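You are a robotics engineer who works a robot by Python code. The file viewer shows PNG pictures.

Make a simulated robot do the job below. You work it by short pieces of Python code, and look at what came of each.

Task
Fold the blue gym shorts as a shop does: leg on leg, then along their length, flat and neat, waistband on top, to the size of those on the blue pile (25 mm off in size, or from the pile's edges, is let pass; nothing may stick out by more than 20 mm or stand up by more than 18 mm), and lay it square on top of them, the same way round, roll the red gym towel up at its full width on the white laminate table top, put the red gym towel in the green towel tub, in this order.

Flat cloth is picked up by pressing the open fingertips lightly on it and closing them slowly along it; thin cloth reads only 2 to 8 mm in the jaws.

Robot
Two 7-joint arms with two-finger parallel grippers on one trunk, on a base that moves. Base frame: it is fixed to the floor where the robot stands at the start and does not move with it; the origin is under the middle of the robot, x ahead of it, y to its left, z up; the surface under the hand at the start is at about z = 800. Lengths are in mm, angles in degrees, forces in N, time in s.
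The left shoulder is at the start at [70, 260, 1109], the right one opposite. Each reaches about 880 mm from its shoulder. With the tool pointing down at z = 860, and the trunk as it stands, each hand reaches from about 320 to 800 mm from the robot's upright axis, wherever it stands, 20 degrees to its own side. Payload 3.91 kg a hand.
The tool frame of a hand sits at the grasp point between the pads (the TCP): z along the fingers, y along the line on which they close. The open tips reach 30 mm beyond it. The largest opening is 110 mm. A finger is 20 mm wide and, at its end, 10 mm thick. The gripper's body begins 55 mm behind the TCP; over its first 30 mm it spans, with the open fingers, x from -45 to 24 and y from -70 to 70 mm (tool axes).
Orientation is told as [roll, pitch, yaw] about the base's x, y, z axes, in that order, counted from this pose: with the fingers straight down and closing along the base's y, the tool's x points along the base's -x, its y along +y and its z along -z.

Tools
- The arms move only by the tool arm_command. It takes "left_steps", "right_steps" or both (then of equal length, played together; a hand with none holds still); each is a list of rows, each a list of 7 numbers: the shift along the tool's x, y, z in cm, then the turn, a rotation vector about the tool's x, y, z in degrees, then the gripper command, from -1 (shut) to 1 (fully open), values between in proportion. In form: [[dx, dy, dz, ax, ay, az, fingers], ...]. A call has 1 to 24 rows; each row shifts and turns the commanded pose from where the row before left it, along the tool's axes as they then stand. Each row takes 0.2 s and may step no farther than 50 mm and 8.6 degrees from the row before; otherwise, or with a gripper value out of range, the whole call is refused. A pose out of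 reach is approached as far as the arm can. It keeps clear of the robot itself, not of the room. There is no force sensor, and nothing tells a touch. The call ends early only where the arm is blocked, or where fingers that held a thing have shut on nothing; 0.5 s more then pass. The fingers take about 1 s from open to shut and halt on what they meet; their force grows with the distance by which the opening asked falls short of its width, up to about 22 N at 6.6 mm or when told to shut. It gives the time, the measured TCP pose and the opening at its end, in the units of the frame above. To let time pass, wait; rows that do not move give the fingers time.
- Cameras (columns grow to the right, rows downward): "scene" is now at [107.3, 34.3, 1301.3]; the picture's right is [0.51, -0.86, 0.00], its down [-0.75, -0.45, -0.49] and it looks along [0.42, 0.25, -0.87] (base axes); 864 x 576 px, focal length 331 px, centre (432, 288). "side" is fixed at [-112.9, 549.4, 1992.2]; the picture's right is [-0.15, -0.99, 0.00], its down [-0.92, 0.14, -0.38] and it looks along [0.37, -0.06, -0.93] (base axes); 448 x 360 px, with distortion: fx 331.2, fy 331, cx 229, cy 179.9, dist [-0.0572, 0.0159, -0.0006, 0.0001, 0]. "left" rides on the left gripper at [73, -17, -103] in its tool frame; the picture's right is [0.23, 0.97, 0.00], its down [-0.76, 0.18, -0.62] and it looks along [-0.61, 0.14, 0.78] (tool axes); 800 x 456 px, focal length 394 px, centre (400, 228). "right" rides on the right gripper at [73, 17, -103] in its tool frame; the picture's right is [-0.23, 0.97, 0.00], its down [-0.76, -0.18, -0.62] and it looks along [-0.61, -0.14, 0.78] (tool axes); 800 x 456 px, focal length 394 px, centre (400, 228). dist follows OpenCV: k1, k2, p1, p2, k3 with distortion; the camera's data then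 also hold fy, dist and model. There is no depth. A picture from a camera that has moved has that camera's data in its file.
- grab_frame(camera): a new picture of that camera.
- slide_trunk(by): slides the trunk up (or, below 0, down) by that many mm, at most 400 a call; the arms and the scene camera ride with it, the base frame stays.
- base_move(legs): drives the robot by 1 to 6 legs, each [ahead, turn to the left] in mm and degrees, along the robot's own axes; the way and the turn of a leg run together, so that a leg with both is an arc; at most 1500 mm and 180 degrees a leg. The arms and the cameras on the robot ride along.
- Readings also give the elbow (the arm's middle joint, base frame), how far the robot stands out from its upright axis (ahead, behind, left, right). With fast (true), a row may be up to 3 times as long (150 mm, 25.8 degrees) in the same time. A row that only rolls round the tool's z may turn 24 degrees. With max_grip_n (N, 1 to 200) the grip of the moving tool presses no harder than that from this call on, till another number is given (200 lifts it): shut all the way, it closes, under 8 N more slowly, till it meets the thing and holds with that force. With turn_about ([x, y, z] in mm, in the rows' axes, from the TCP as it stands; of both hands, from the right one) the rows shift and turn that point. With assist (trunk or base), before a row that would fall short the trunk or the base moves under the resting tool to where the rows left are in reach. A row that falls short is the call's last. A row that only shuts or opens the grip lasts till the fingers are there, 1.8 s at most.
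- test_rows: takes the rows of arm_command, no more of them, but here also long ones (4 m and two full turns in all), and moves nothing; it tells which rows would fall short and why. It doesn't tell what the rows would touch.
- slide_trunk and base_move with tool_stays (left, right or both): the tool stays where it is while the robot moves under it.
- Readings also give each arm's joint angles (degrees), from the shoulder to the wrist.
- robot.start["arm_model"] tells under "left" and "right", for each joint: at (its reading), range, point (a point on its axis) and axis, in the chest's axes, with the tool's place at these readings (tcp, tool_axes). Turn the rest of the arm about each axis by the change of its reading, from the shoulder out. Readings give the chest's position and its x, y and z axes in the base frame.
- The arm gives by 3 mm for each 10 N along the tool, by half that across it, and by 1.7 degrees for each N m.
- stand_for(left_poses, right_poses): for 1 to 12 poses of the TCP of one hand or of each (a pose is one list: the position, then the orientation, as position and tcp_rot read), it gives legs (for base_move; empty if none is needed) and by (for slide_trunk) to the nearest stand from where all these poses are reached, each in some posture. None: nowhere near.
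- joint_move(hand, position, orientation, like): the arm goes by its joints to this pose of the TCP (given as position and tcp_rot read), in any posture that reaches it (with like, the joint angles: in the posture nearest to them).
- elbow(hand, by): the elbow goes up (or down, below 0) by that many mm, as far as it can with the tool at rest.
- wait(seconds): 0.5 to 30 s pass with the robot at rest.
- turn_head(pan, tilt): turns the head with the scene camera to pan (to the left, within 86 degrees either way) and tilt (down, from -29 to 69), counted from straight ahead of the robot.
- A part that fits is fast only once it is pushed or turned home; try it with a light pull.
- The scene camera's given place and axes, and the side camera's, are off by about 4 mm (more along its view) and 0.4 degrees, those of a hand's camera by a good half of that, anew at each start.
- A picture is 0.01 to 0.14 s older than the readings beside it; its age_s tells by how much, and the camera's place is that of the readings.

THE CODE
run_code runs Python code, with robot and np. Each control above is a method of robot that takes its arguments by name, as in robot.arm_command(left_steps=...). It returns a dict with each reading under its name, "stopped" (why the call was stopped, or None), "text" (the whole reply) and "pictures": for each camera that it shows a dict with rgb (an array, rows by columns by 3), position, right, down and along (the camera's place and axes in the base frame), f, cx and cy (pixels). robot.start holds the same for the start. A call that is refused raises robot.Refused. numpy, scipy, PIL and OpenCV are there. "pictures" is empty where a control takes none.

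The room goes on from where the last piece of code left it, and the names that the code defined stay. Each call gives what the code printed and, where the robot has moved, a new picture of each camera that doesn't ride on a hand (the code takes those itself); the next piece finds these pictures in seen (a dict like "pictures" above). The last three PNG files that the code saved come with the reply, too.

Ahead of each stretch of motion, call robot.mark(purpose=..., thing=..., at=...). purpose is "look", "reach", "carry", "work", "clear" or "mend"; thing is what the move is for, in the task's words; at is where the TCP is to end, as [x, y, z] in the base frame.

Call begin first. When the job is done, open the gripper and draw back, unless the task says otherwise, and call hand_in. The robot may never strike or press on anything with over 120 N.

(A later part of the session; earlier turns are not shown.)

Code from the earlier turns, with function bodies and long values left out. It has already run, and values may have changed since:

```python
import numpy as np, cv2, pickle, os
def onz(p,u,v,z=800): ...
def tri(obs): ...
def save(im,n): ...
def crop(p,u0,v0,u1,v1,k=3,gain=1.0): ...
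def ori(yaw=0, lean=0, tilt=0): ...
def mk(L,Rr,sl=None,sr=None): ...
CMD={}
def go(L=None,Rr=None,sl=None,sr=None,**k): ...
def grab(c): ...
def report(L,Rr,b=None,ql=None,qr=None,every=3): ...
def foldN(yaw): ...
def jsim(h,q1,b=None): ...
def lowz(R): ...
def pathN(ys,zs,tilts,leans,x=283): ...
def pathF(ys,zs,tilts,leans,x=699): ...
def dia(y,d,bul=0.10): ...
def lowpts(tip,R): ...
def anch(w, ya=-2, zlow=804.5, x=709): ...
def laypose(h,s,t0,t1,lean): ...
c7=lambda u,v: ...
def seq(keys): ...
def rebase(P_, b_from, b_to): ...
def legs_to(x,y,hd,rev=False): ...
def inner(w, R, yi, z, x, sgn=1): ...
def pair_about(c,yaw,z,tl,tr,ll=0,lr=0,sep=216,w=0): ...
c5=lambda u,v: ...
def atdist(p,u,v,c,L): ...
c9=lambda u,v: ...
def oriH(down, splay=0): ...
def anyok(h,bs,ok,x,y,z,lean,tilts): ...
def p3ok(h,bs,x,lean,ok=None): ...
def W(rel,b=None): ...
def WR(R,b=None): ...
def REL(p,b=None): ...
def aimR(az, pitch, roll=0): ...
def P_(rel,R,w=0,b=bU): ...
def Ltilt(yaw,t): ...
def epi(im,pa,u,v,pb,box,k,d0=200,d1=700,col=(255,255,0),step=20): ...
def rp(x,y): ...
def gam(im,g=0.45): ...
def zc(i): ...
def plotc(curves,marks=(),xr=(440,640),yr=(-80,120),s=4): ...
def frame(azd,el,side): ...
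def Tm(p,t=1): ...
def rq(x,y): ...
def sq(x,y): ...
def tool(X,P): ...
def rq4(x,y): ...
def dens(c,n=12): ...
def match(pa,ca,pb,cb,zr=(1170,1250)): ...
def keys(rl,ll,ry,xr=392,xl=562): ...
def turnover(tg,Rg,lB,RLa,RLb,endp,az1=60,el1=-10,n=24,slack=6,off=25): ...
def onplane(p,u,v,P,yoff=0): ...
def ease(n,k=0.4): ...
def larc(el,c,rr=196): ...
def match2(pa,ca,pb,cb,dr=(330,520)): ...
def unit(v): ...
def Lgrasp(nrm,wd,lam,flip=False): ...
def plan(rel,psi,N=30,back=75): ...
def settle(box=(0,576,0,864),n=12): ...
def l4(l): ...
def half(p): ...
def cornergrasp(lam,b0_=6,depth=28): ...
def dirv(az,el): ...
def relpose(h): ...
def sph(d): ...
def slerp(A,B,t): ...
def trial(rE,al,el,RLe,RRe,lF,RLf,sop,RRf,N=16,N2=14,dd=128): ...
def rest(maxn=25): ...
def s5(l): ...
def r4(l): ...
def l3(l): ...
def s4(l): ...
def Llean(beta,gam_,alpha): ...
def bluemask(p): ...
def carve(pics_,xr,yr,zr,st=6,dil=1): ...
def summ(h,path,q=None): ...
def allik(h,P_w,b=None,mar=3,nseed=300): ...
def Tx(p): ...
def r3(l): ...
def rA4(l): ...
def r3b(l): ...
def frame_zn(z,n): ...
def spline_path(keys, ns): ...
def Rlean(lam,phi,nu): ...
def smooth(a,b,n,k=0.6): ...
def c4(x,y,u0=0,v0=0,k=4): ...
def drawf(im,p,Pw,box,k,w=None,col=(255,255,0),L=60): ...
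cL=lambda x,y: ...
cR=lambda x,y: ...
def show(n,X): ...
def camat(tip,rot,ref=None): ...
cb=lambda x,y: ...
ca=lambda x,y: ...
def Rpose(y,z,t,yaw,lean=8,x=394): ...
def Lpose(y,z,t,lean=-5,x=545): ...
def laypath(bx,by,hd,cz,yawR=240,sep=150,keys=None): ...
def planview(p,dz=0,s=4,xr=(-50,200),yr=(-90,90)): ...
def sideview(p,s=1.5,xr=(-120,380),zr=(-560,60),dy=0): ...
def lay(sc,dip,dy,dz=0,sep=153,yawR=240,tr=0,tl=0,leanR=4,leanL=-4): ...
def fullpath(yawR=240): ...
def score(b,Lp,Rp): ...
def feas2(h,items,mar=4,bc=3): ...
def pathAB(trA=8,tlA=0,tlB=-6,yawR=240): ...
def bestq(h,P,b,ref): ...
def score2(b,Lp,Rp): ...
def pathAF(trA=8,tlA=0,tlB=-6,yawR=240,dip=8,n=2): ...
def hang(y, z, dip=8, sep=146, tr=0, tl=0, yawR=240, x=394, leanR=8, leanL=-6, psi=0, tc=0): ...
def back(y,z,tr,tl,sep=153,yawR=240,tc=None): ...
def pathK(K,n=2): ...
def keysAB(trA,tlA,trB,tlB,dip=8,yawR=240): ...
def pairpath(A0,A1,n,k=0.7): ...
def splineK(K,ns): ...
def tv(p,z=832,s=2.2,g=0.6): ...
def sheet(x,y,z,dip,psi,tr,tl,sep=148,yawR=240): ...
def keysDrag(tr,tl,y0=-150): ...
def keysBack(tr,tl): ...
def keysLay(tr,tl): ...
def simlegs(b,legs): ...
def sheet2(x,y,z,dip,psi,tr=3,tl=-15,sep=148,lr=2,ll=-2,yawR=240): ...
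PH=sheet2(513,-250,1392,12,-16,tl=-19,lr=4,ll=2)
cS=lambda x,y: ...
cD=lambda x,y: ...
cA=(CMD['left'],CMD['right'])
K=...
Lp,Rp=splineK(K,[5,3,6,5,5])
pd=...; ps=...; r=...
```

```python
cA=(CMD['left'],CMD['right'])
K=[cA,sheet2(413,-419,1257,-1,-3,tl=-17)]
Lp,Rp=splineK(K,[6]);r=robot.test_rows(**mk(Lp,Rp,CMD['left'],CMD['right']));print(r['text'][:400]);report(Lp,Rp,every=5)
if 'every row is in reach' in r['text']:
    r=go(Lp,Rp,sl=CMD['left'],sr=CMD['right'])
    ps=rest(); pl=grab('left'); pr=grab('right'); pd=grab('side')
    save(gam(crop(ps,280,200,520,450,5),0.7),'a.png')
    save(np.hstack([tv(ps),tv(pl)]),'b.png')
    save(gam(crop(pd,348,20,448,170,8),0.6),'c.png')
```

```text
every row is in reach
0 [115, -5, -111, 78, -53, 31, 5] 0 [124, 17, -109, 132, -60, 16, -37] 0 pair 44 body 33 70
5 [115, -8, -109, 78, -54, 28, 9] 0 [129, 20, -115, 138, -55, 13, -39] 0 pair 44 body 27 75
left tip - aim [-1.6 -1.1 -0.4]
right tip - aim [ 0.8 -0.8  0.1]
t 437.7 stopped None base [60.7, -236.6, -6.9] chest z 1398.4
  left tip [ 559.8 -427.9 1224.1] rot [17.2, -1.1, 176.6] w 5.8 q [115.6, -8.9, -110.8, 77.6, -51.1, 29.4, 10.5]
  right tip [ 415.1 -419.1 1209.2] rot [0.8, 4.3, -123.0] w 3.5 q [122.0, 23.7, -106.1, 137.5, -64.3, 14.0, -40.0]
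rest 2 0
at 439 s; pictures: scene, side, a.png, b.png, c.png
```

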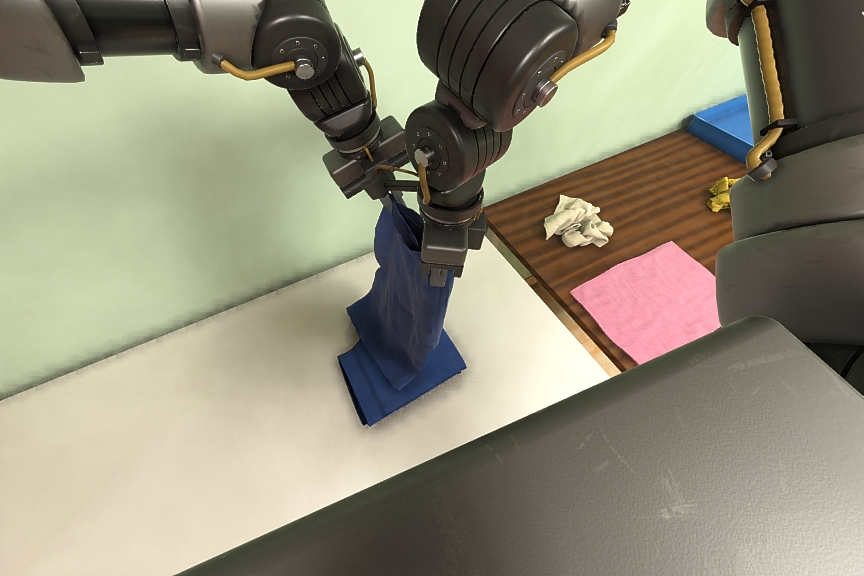

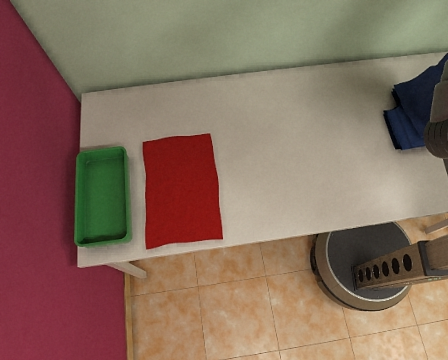

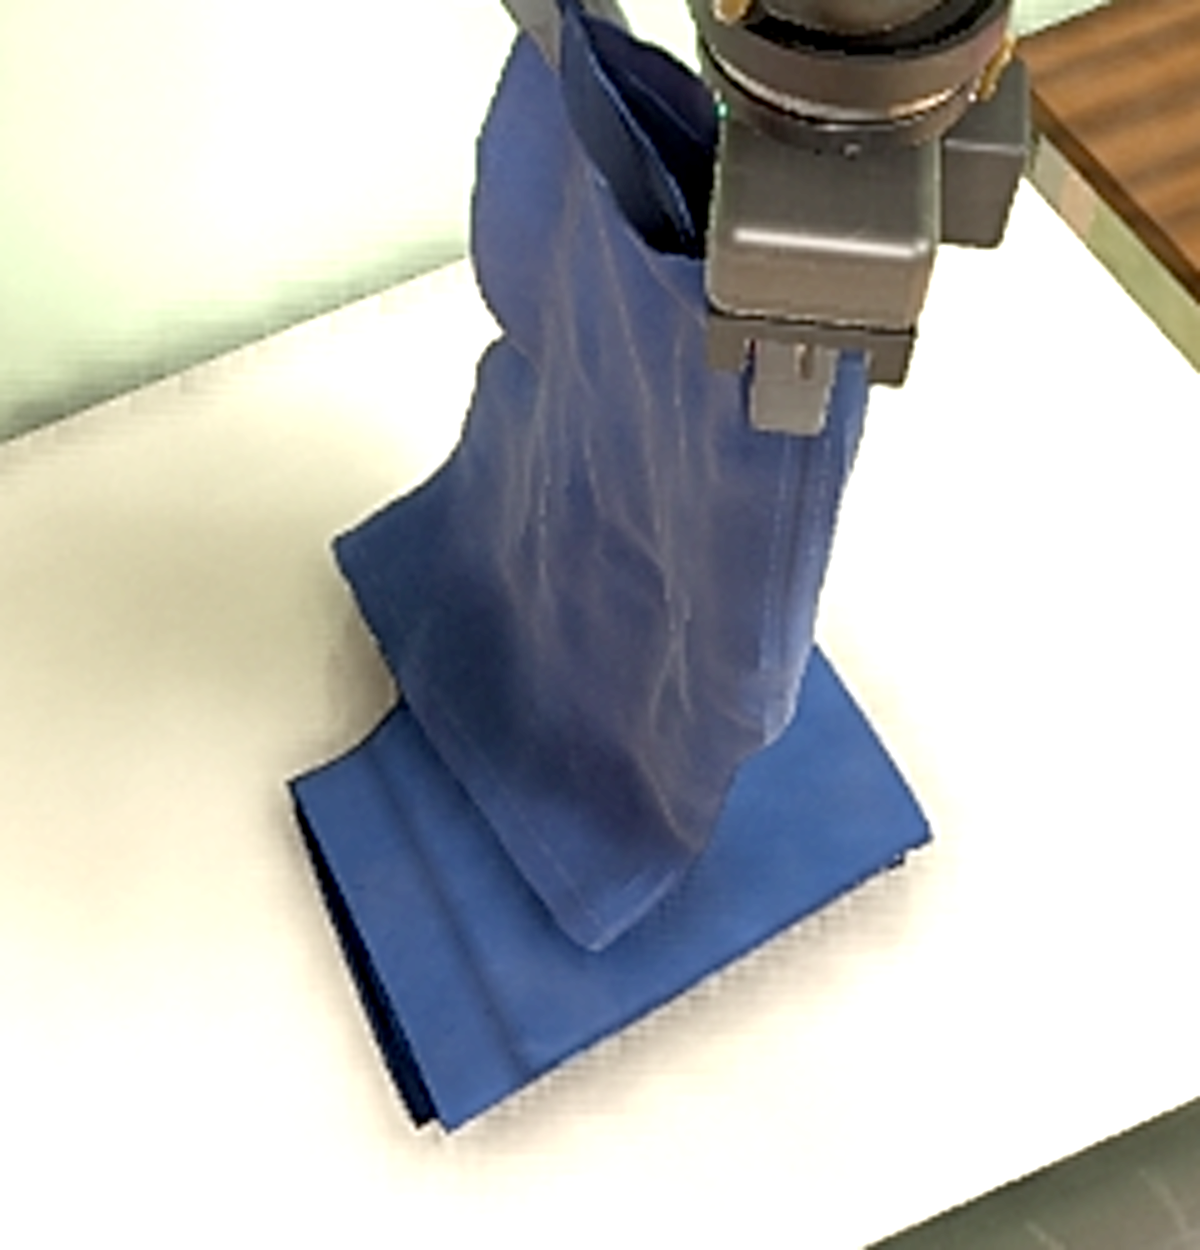

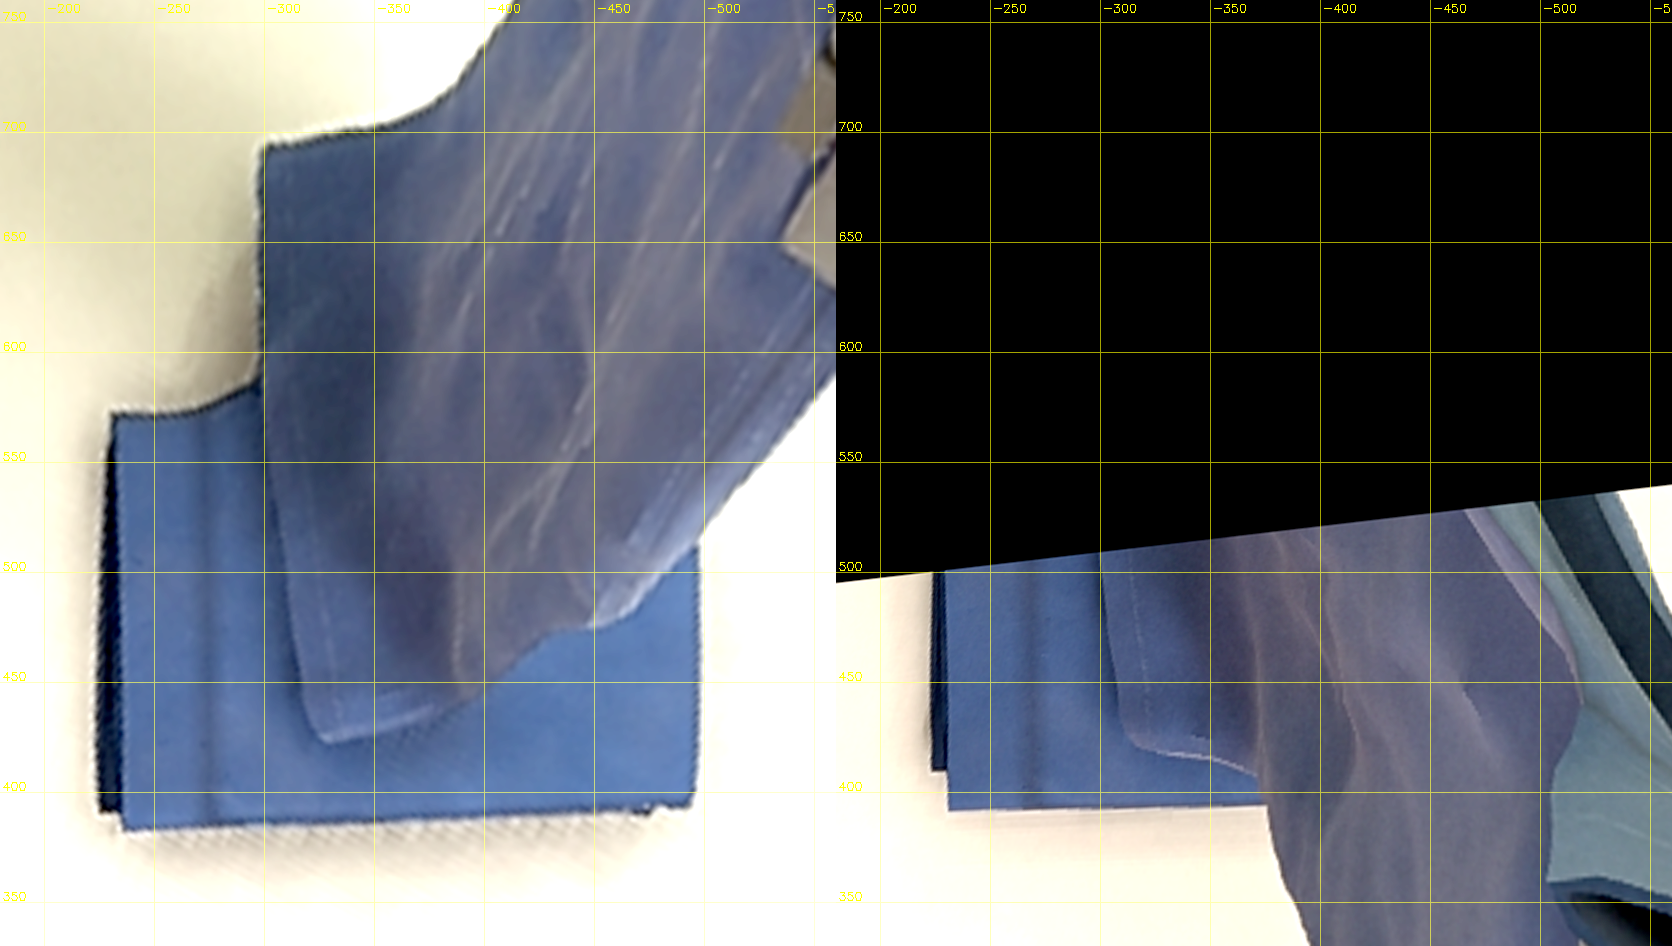

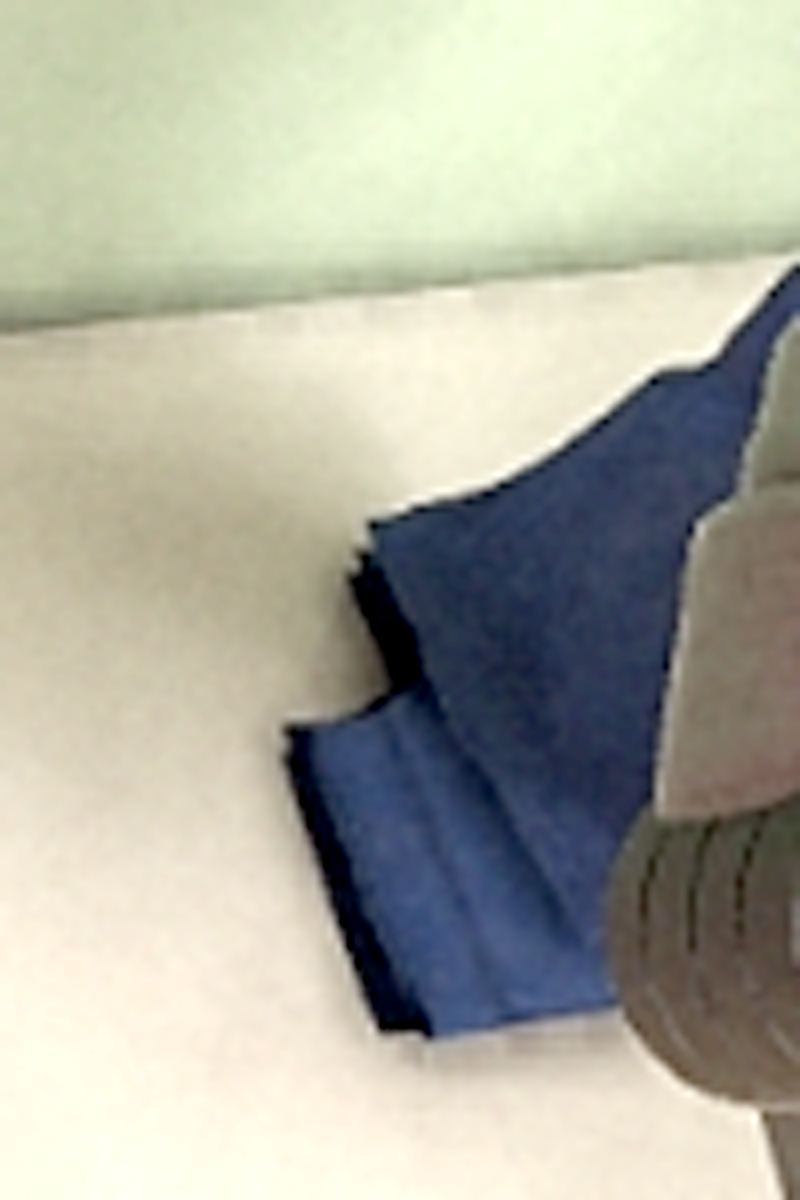

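```python
save(np.vstack([gam(pl['rgb'],0.5),gam(pr['rgb'],0.5)]),'a.png')
save(gam(crop(pl,220,0,520,200,4),0.5),'b.png')
```

```text
at 439 s; pictures: a.png, b.png
```

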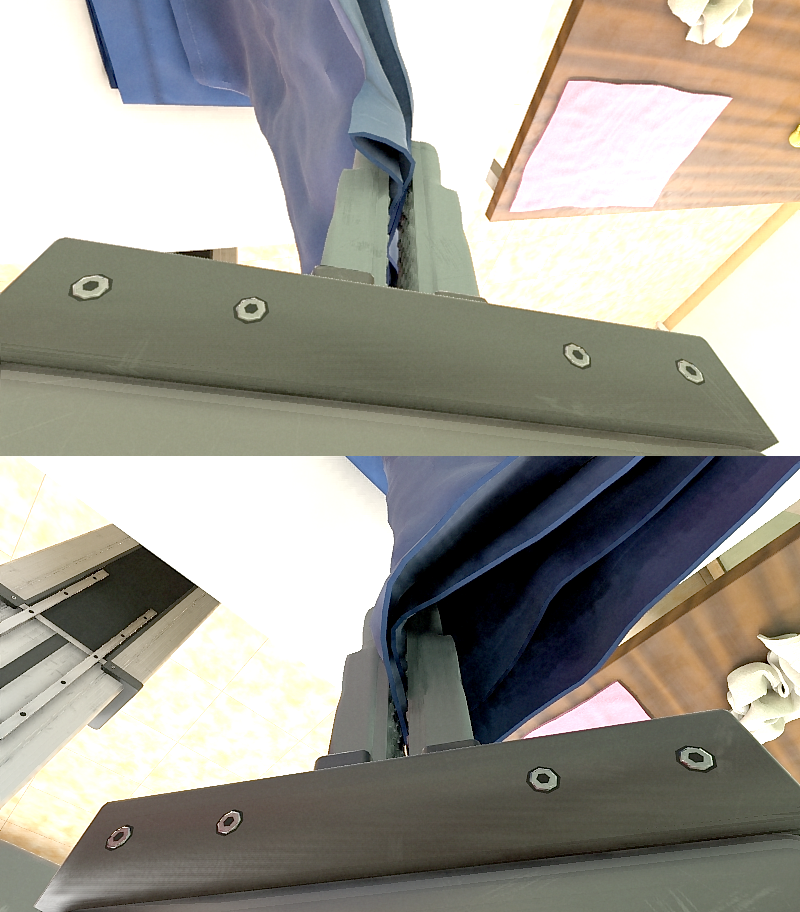

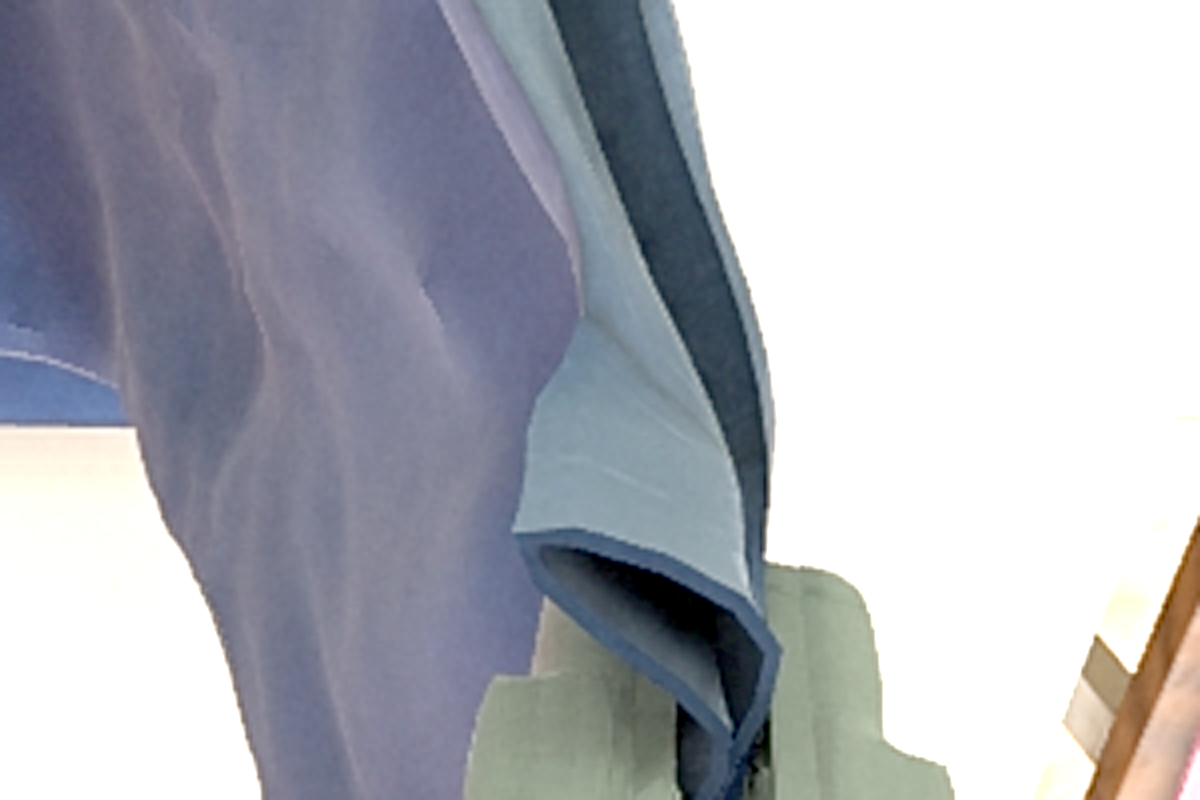

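```python
def TP(lt,rt,tl,tr,yawR=240,lr=2,ll=-2): return ((np.array(lt,float),ori(180,ll,tl),0),(np.array(rt,float),ori(yawR,lr,tr),0))
cA=(CMD['left'],CMD['right']);print(cA[0][0].round(),cA[1][0].round())
KB=[cA,TP((556,-448,1212),(409,-432,1196),-19,3),TP((550,-482,1160),(403,-472,1146),-23,2),TP((547,-510,1101),(399,-510,1085),-27,0),TP((547,-505,1078),(399,-505,1062),-27,-2)]
Lp,Rp=splineK(KB,[3,5,6,3]);r=robot.test_rows(**mk(Lp,Rp,CMD['left'],CMD['right']));print(r['text'][:600]);ql,qr=report(Lp,Rp,every=4)
KF=[KB[-1],TP((547,-445,1012),(399,-450,1000),-30,-6),TP((546,-360,935),(399,-370,925),-35,-10),TP((545,-292,868),(399,-310,868),-42,-14),TP((545,-273,852),(399,-294,856),-45,-15)]
L2,R2=splineK(KF,[5,7,6,3]);report(L2,R2,None,ql,qr,every=4)
```

```text
[ 561. -427. 1225.] [ 414. -418. 1209.]
every row is in reach
0 [115, -9, -109, 78, -52, 28, 11] 0 [126, 22, -112, 138, -58, 13, -40] 0 pair 44 body 26 80
4 [109, -11, -107, 76, -53, 22, 12] 0 [128, 22, -124, 140, -50, 8, -46] 0 pair 44 body 27 80
8 [101, -12, -104, 72, -53, 15, 8] 0 [124, 24, -131, 141, -50, -1, -51] 0 pair 46 body 28 87
12 [93, -14, -102, 68, -53, 9, 2] 0 [114, 29, -129, 140, -57, -7, -55] 0 pair 47 body 27 101
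16 [88, -13, -100, 67, -53, 5, -2] 0 [107, 27, -127, 138, -62, -12, -53] 0 pair 46 body 29 99
0 [86, -10, -100, 70, -52, 3, -2] 0 [104, 24, -126, 137, -62, -14, -51] 0 pair 47 body 33 94
4 [79, -2, -101, 78, -47, -3, -7] 0 [96, 12, -127, 130, -64, -17, -44] 0 pair 47 body 47 75
8 [73, 7, -101, 83, -43, -7, -15] 0 [90, 2, -127, 121, -66, -18, -41] 0 pair 46 body 60 57
12 [66, 15, -99, 85, -37, -7, -25] 0 [83, -6, -128, 109, -68, -17, -41] 0 pair 46 body 71 40
16 [57, 22, -97, 82, -31, -3, -37] 0 [76, -13, -128, 95, -71, -16, -45] 0 pair 43 body 79 23
20 [52, 26, -94, 78, -28, 3, -45] 0 [70, -16, -125, 86, -76, -17, -49] 0 pair 42 body 84 14
at 439 s; pictures: scene, side
```

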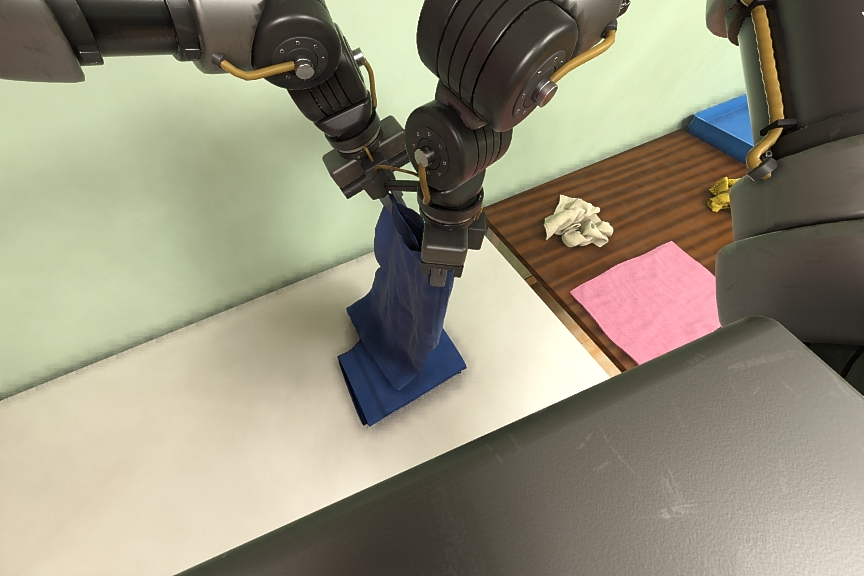

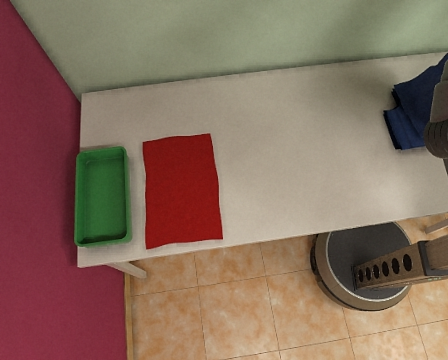

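```python
robot.mark(purpose='carry',thing='blue gym shorts',at=[float(v) for v in (Rp[-1][0]-30*Rp[-1][1][:,2])])
r=go(Lp,Rp,sl=CMD['left'],sr=CMD['right'])
ps=rest(); pl=grab('left'); pr=grab('right'); pd=grab('side')
save(gam(crop(ps,320,220,560,450,5),0.7),'a.png')
save(np.hstack([tv(ps),tv(pl)]),'b.png')
save(np.vstack([gam(pl['rgb'],0.5),gam(pr['rgb'],0.5)]),'c.png')
```

```text
left tip - aim [-1.3 -0.8  0.2]
right tip - aim [1.3 0.4 1. ]
t 442.7 stopped None base [60.7, -236.6, -6.9] chest z 1398.1
  left tip [ 545.7 -505.8 1078.2] rot [26.9, -1.9, 178.6] w 5.8 q [95.5, -15.4, -114.5, 68.6, -39.6, 13.8, 8.5]
  right tip [ 400.3 -504.6 1063. ] rot [2.8, -0.7, -119.9] w 3.5 q [102.9, 29.9, -120.2, 137.4, -67.7, -11.0, -54.3]
rest 2 0
at 444 s; pictures: scene, side, a.png, b.png, c.png
```

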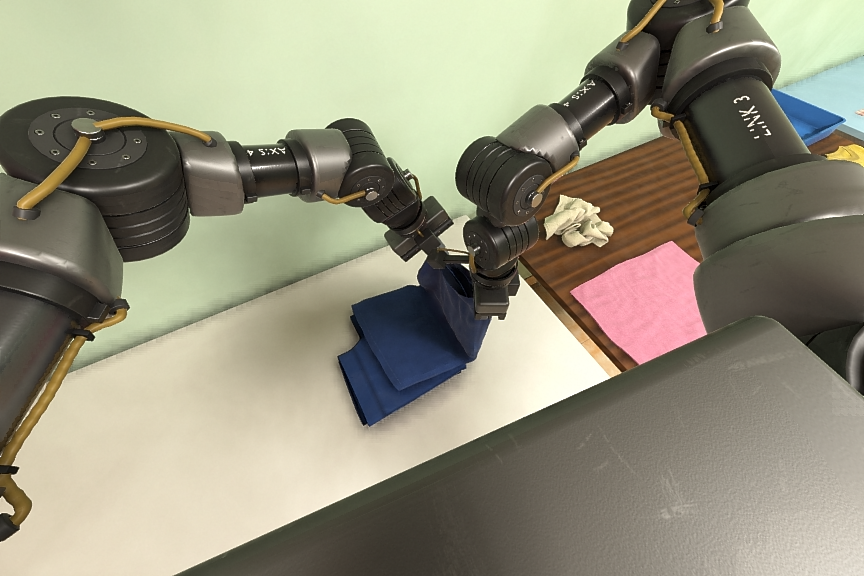

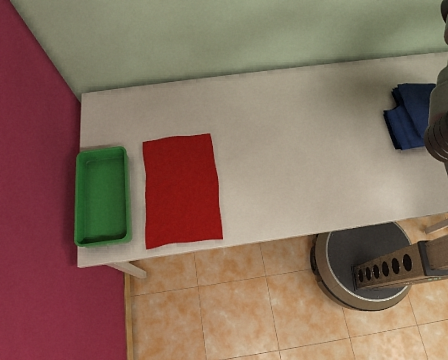

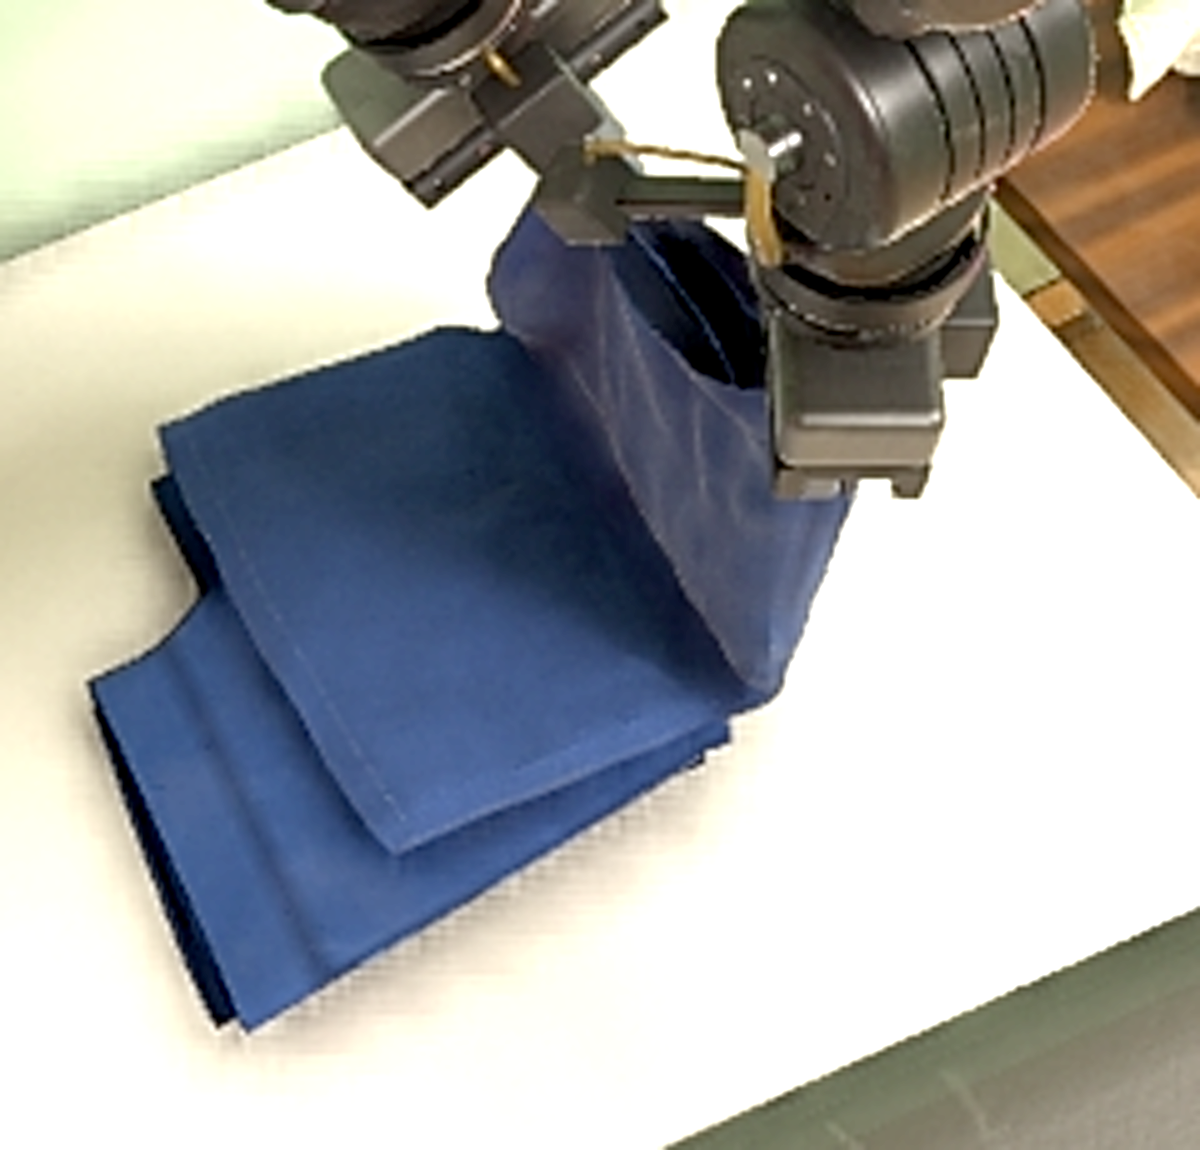

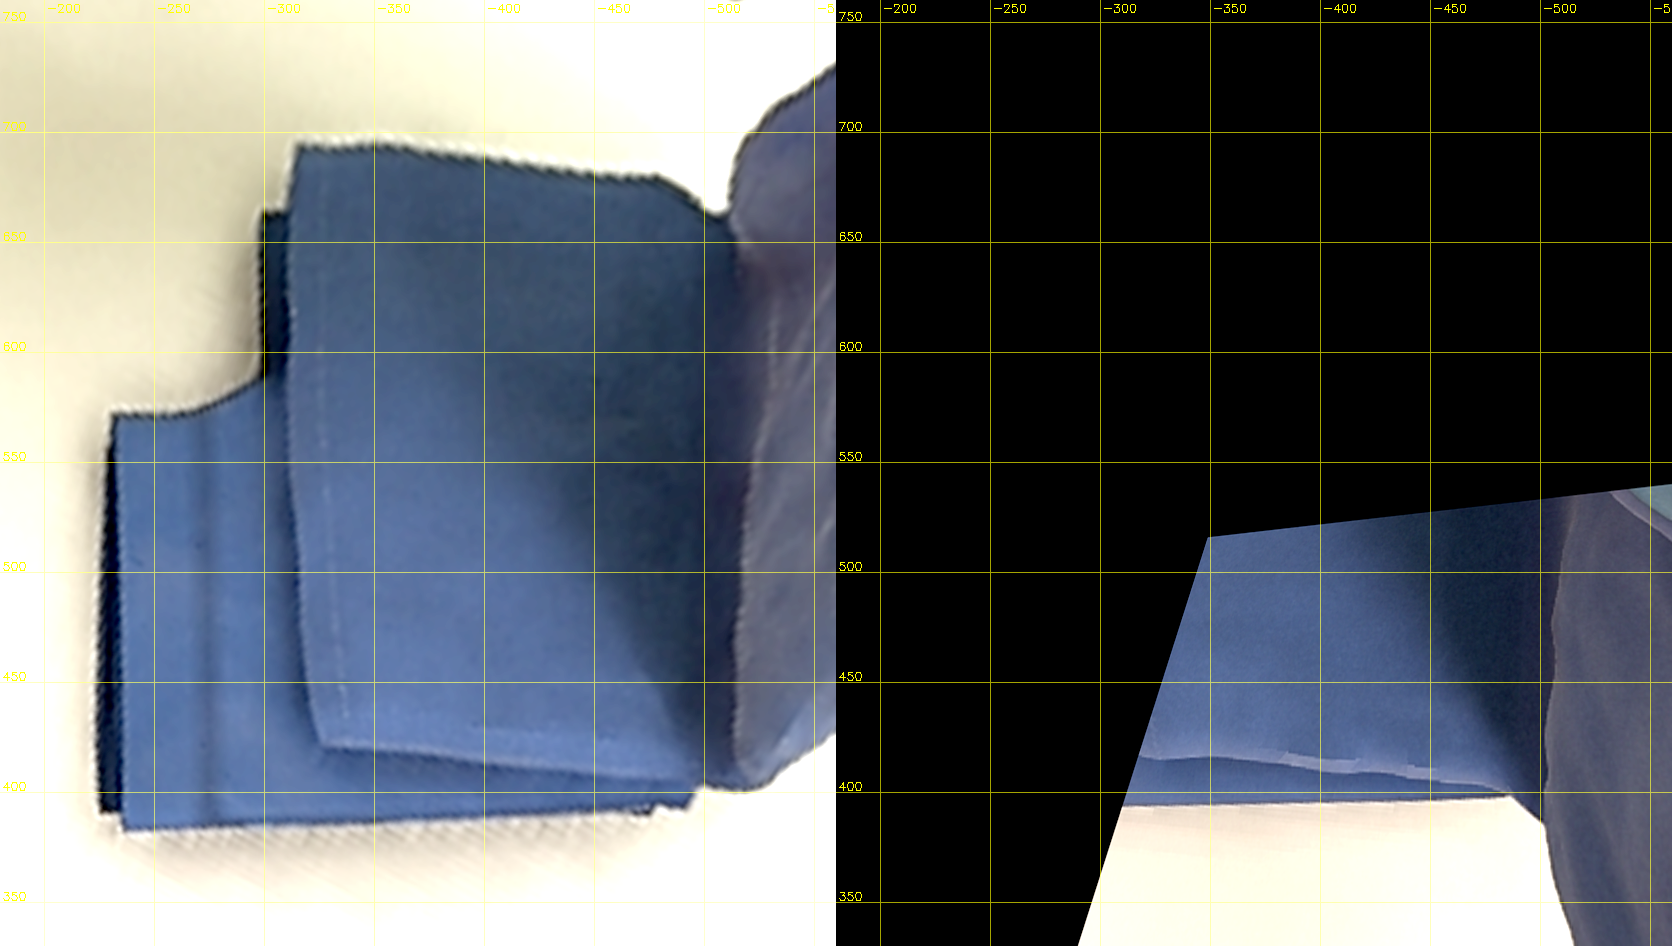

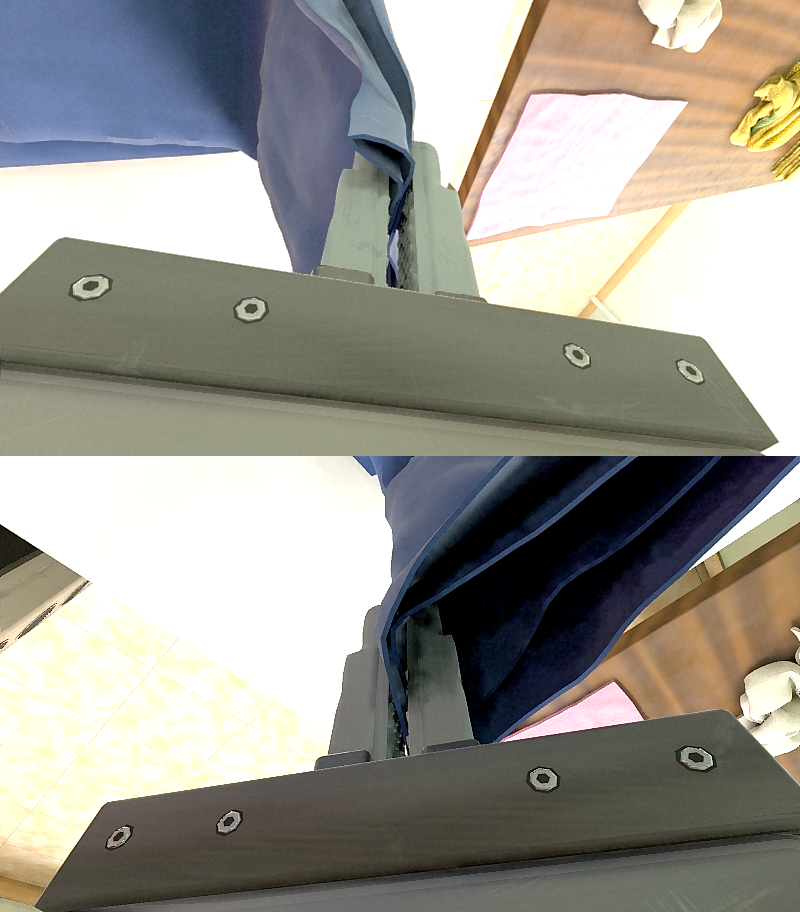

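```python
cA=(CMD['left'],CMD['right'])
KF=[cA,TP((547,-445,1020),(399,-450,1006),-30,-6),TP((546,-360,945),(398,-370,932),-35,-10),TP((545,-296,885),(398,-314,878),-41,-14)]
Lp,Rp=splineK(KF,[6,8,8]);r=robot.test_rows(**mk(Lp,Rp,CMD['left'],CMD['right']));print(r['text'][:600])
if 'every row is in reach' in r['text']:
    robot.mark(purpose='work',thing='blue gym shorts',at=[float(v) for v in (Rp[-1][0]-30*Rp[-1][1][:,2])])
    r=go(Lp,Rp,sl=CMD['left'],sr=CMD['right'])
    ps=rest(); pl=grab('left'); pr=grab('right'); pd=grab('side')
    save(gam(crop(ps,290,220,530,450,5),0.7),'a.png')
    save(np.hstack([tv(ps,842),tv(pl,842)]),'b.png')
    save(np.vstack([gam(pl['rgb'],0.5),gam(pr['rgb'],0.5)]),'c.png')
```

```text
every row is in reach
left tip - aim [-3.1 -0.6 -0.1]
right tip - aim [1.8 0.5 1. ]
t 448.4 stopped None base [60.7, -236.6, -6.9] chest z 1397.8
  left tip [ 541.9 -296.6  884.9] rot [41.0, -1.7, 178.4] w 5.8 q [71.5, 18.2, -123.8, 85.0, -11.0, 1.5, -21.5]
  right tip [ 399.8 -313.5  879. ] rot [8.6, -11.0, -120.4] w 3.7 q [76.1, -13.6, -126.9, 95.2, -72.0, -15.0, -45.0]
rest 1 0
at 449 s; pictures: scene, side, a.png, b.png, c.png
```

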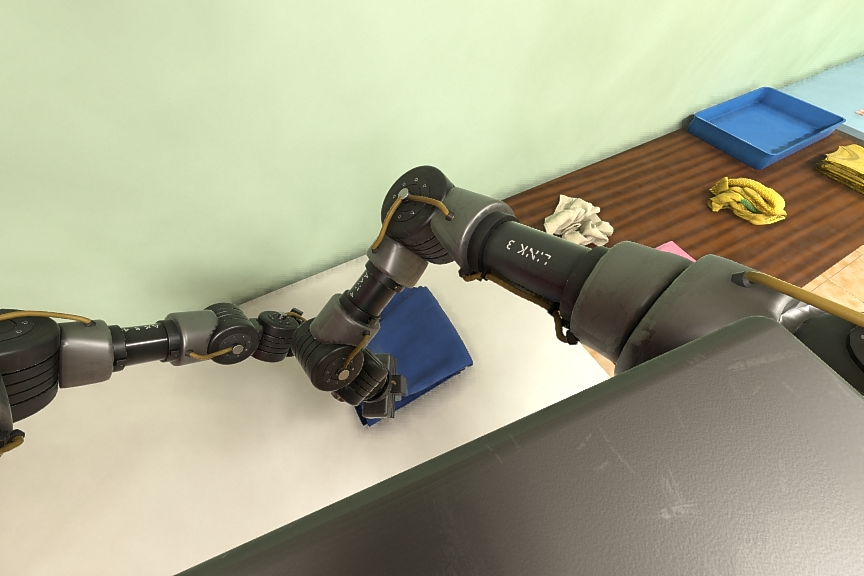

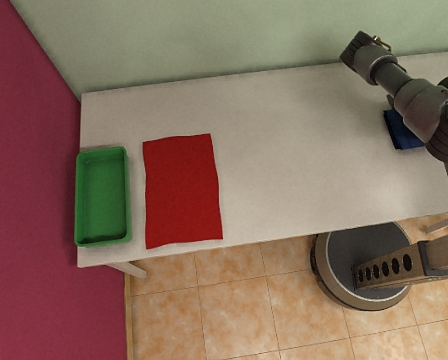

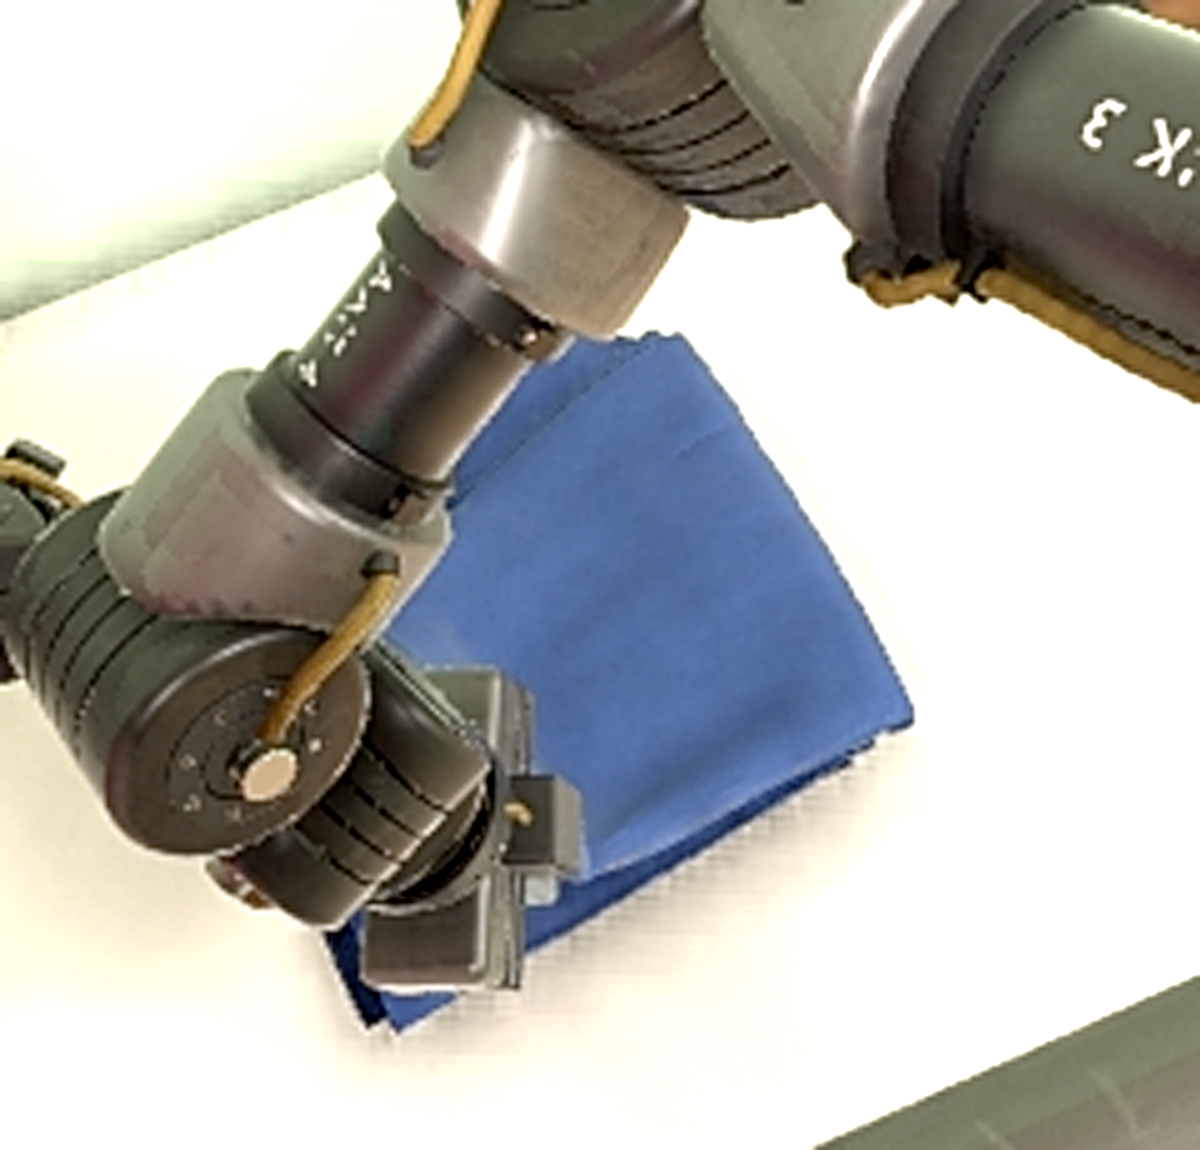

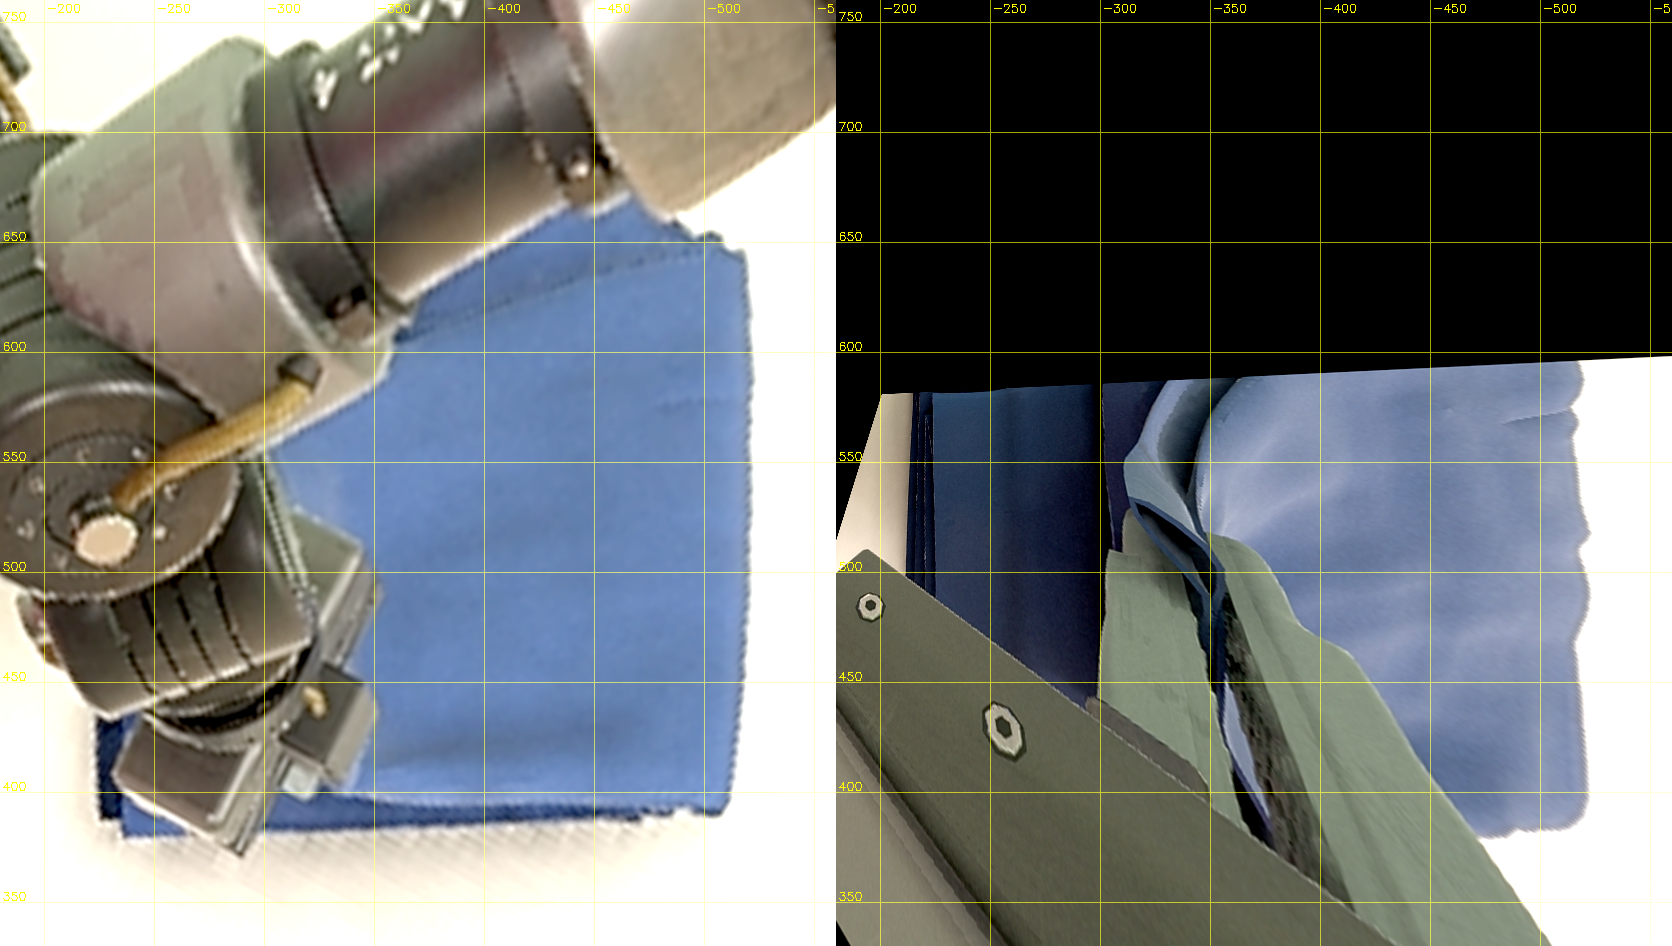

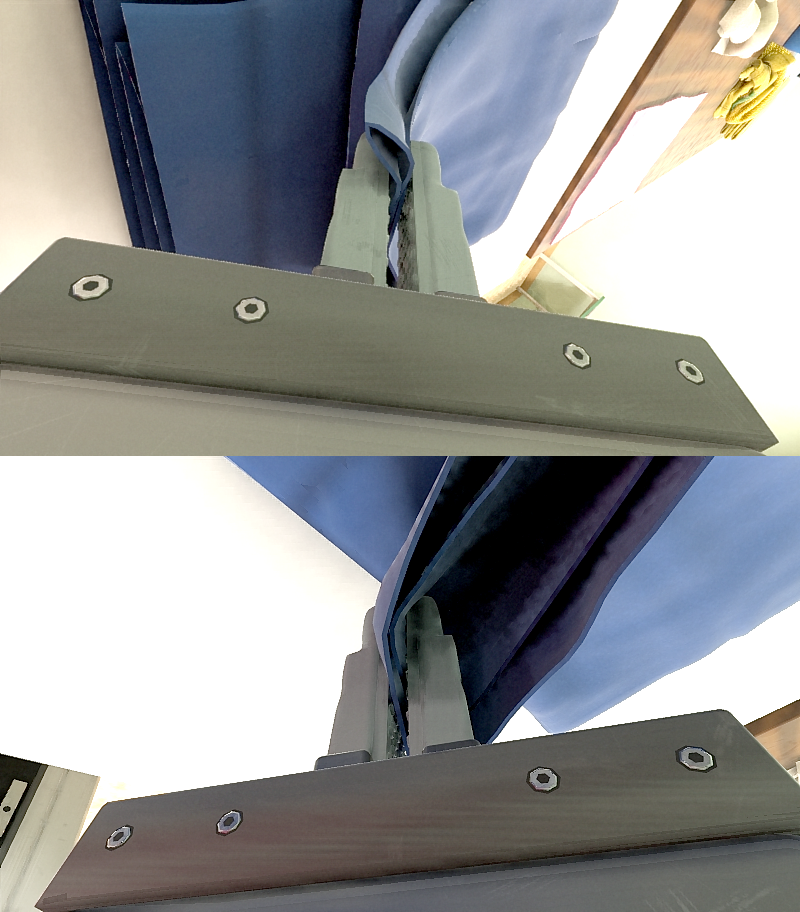

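```python
cA=(CMD['left'],CMD['right'])
PH=sheet2(528,-228,1388,12,-16,tl=-21,lr=4,ll=2,sep=147)
K=[cA,TP((545,-330,1000),(399,-335,990),-28,-6),sheet2(430,-335,1200,3,-6,tl=-18,sep=147),sheet2(495,-290,1305,11,-15,tl=-20,lr=4,ll=1,sep=147),sheet2(524,-258,1362,13,-16,tl=-21,lr=4,ll=2,sep=147),PH]
Lp,Rp=splineK(K,[5,6,5,4,4]);r=robot.test_rows(**mk(Lp,Rp,CMD['left'],CMD['right']));print(r['text'][:600]);report(Lp,Rp,every=5)
if 'every row is in reach' in r['text']:
    robot.mark(purpose='mend',thing='blue gym shorts',at=[float(v) for v in (Rp[-1][0]-30*Rp[-1][1][:,2])])
    r=go(Lp,Rp,sl=CMD['left'],sr=CMD['right'])
    ps=rest(); pl=grab('left'); pr=grab('right'); pd=grab('side')
    save(gam(crop(ps,200,150,480,460,4),0.7),'a.png')
    save(np.vstack([gam(pl['rgb'],0.5),gam(pr['rgb'],0.5)]),'b.png')
    save(gam(crop(pd,328,0,448,170,8),0.7),'c.png')
```

```text
every row is in reach
0 [72, 19, -117, 88, -20, -2, -21] 0 [79, -12, -126, 101, -72, -15, -42] 0 pair 44 body 82 27
5 [84, 13, -103, 95, -50, -3, -5] 0 [98, -5, -121, 122, -64, -8, -33] 0 pair 44 body 74 44
10 [105, 4, -107, 85, -57, 22, -2] 0 [116, 7, -112, 126, -57, 10, -33] 0 pair 45 body 55 55
15 [115, -1, -121, 65, -54, 54, -22] 0 [127, 3, -111, 104, -56, 37, -36] 0 pair 38 body 41 39
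20 [121, -2, -131, 57, -52, 70, -28] 0 [134, -5, -114, 87, -56, 52, -42] 0 pair 14 body 36 17
23 [124, 0, -132, 58, -53, 71, -30] 0 [136, -9, -115, 83, -55, 56, -42] 0 pair 12 body 38 8
left tip - aim [-2.2 -0.1  0.1]
right tip - aim [-0.6 -0.3  0.7]
t 454.1 stopped None base [60.7, -236.6, -6.9] chest z 1397.8
  left tip [ 657.  -265.7 1323.3] rot [21.4, -9.7, 160.4] w 5.8 q [123.8, -0.7, -133.6, 57.8, -49.5, 72.3, -27.2]
  right tip [ 518.8 -225.1 1341.6] rot [-8.6, -1.4, -135.5] w 3.5 q [131.8, -7.9, -108.4, 79.6, -67.3, 52.7, -49.2]
rest 6 0
at 457 s; pictures: scene, side, a.png, b.png, c.png
```

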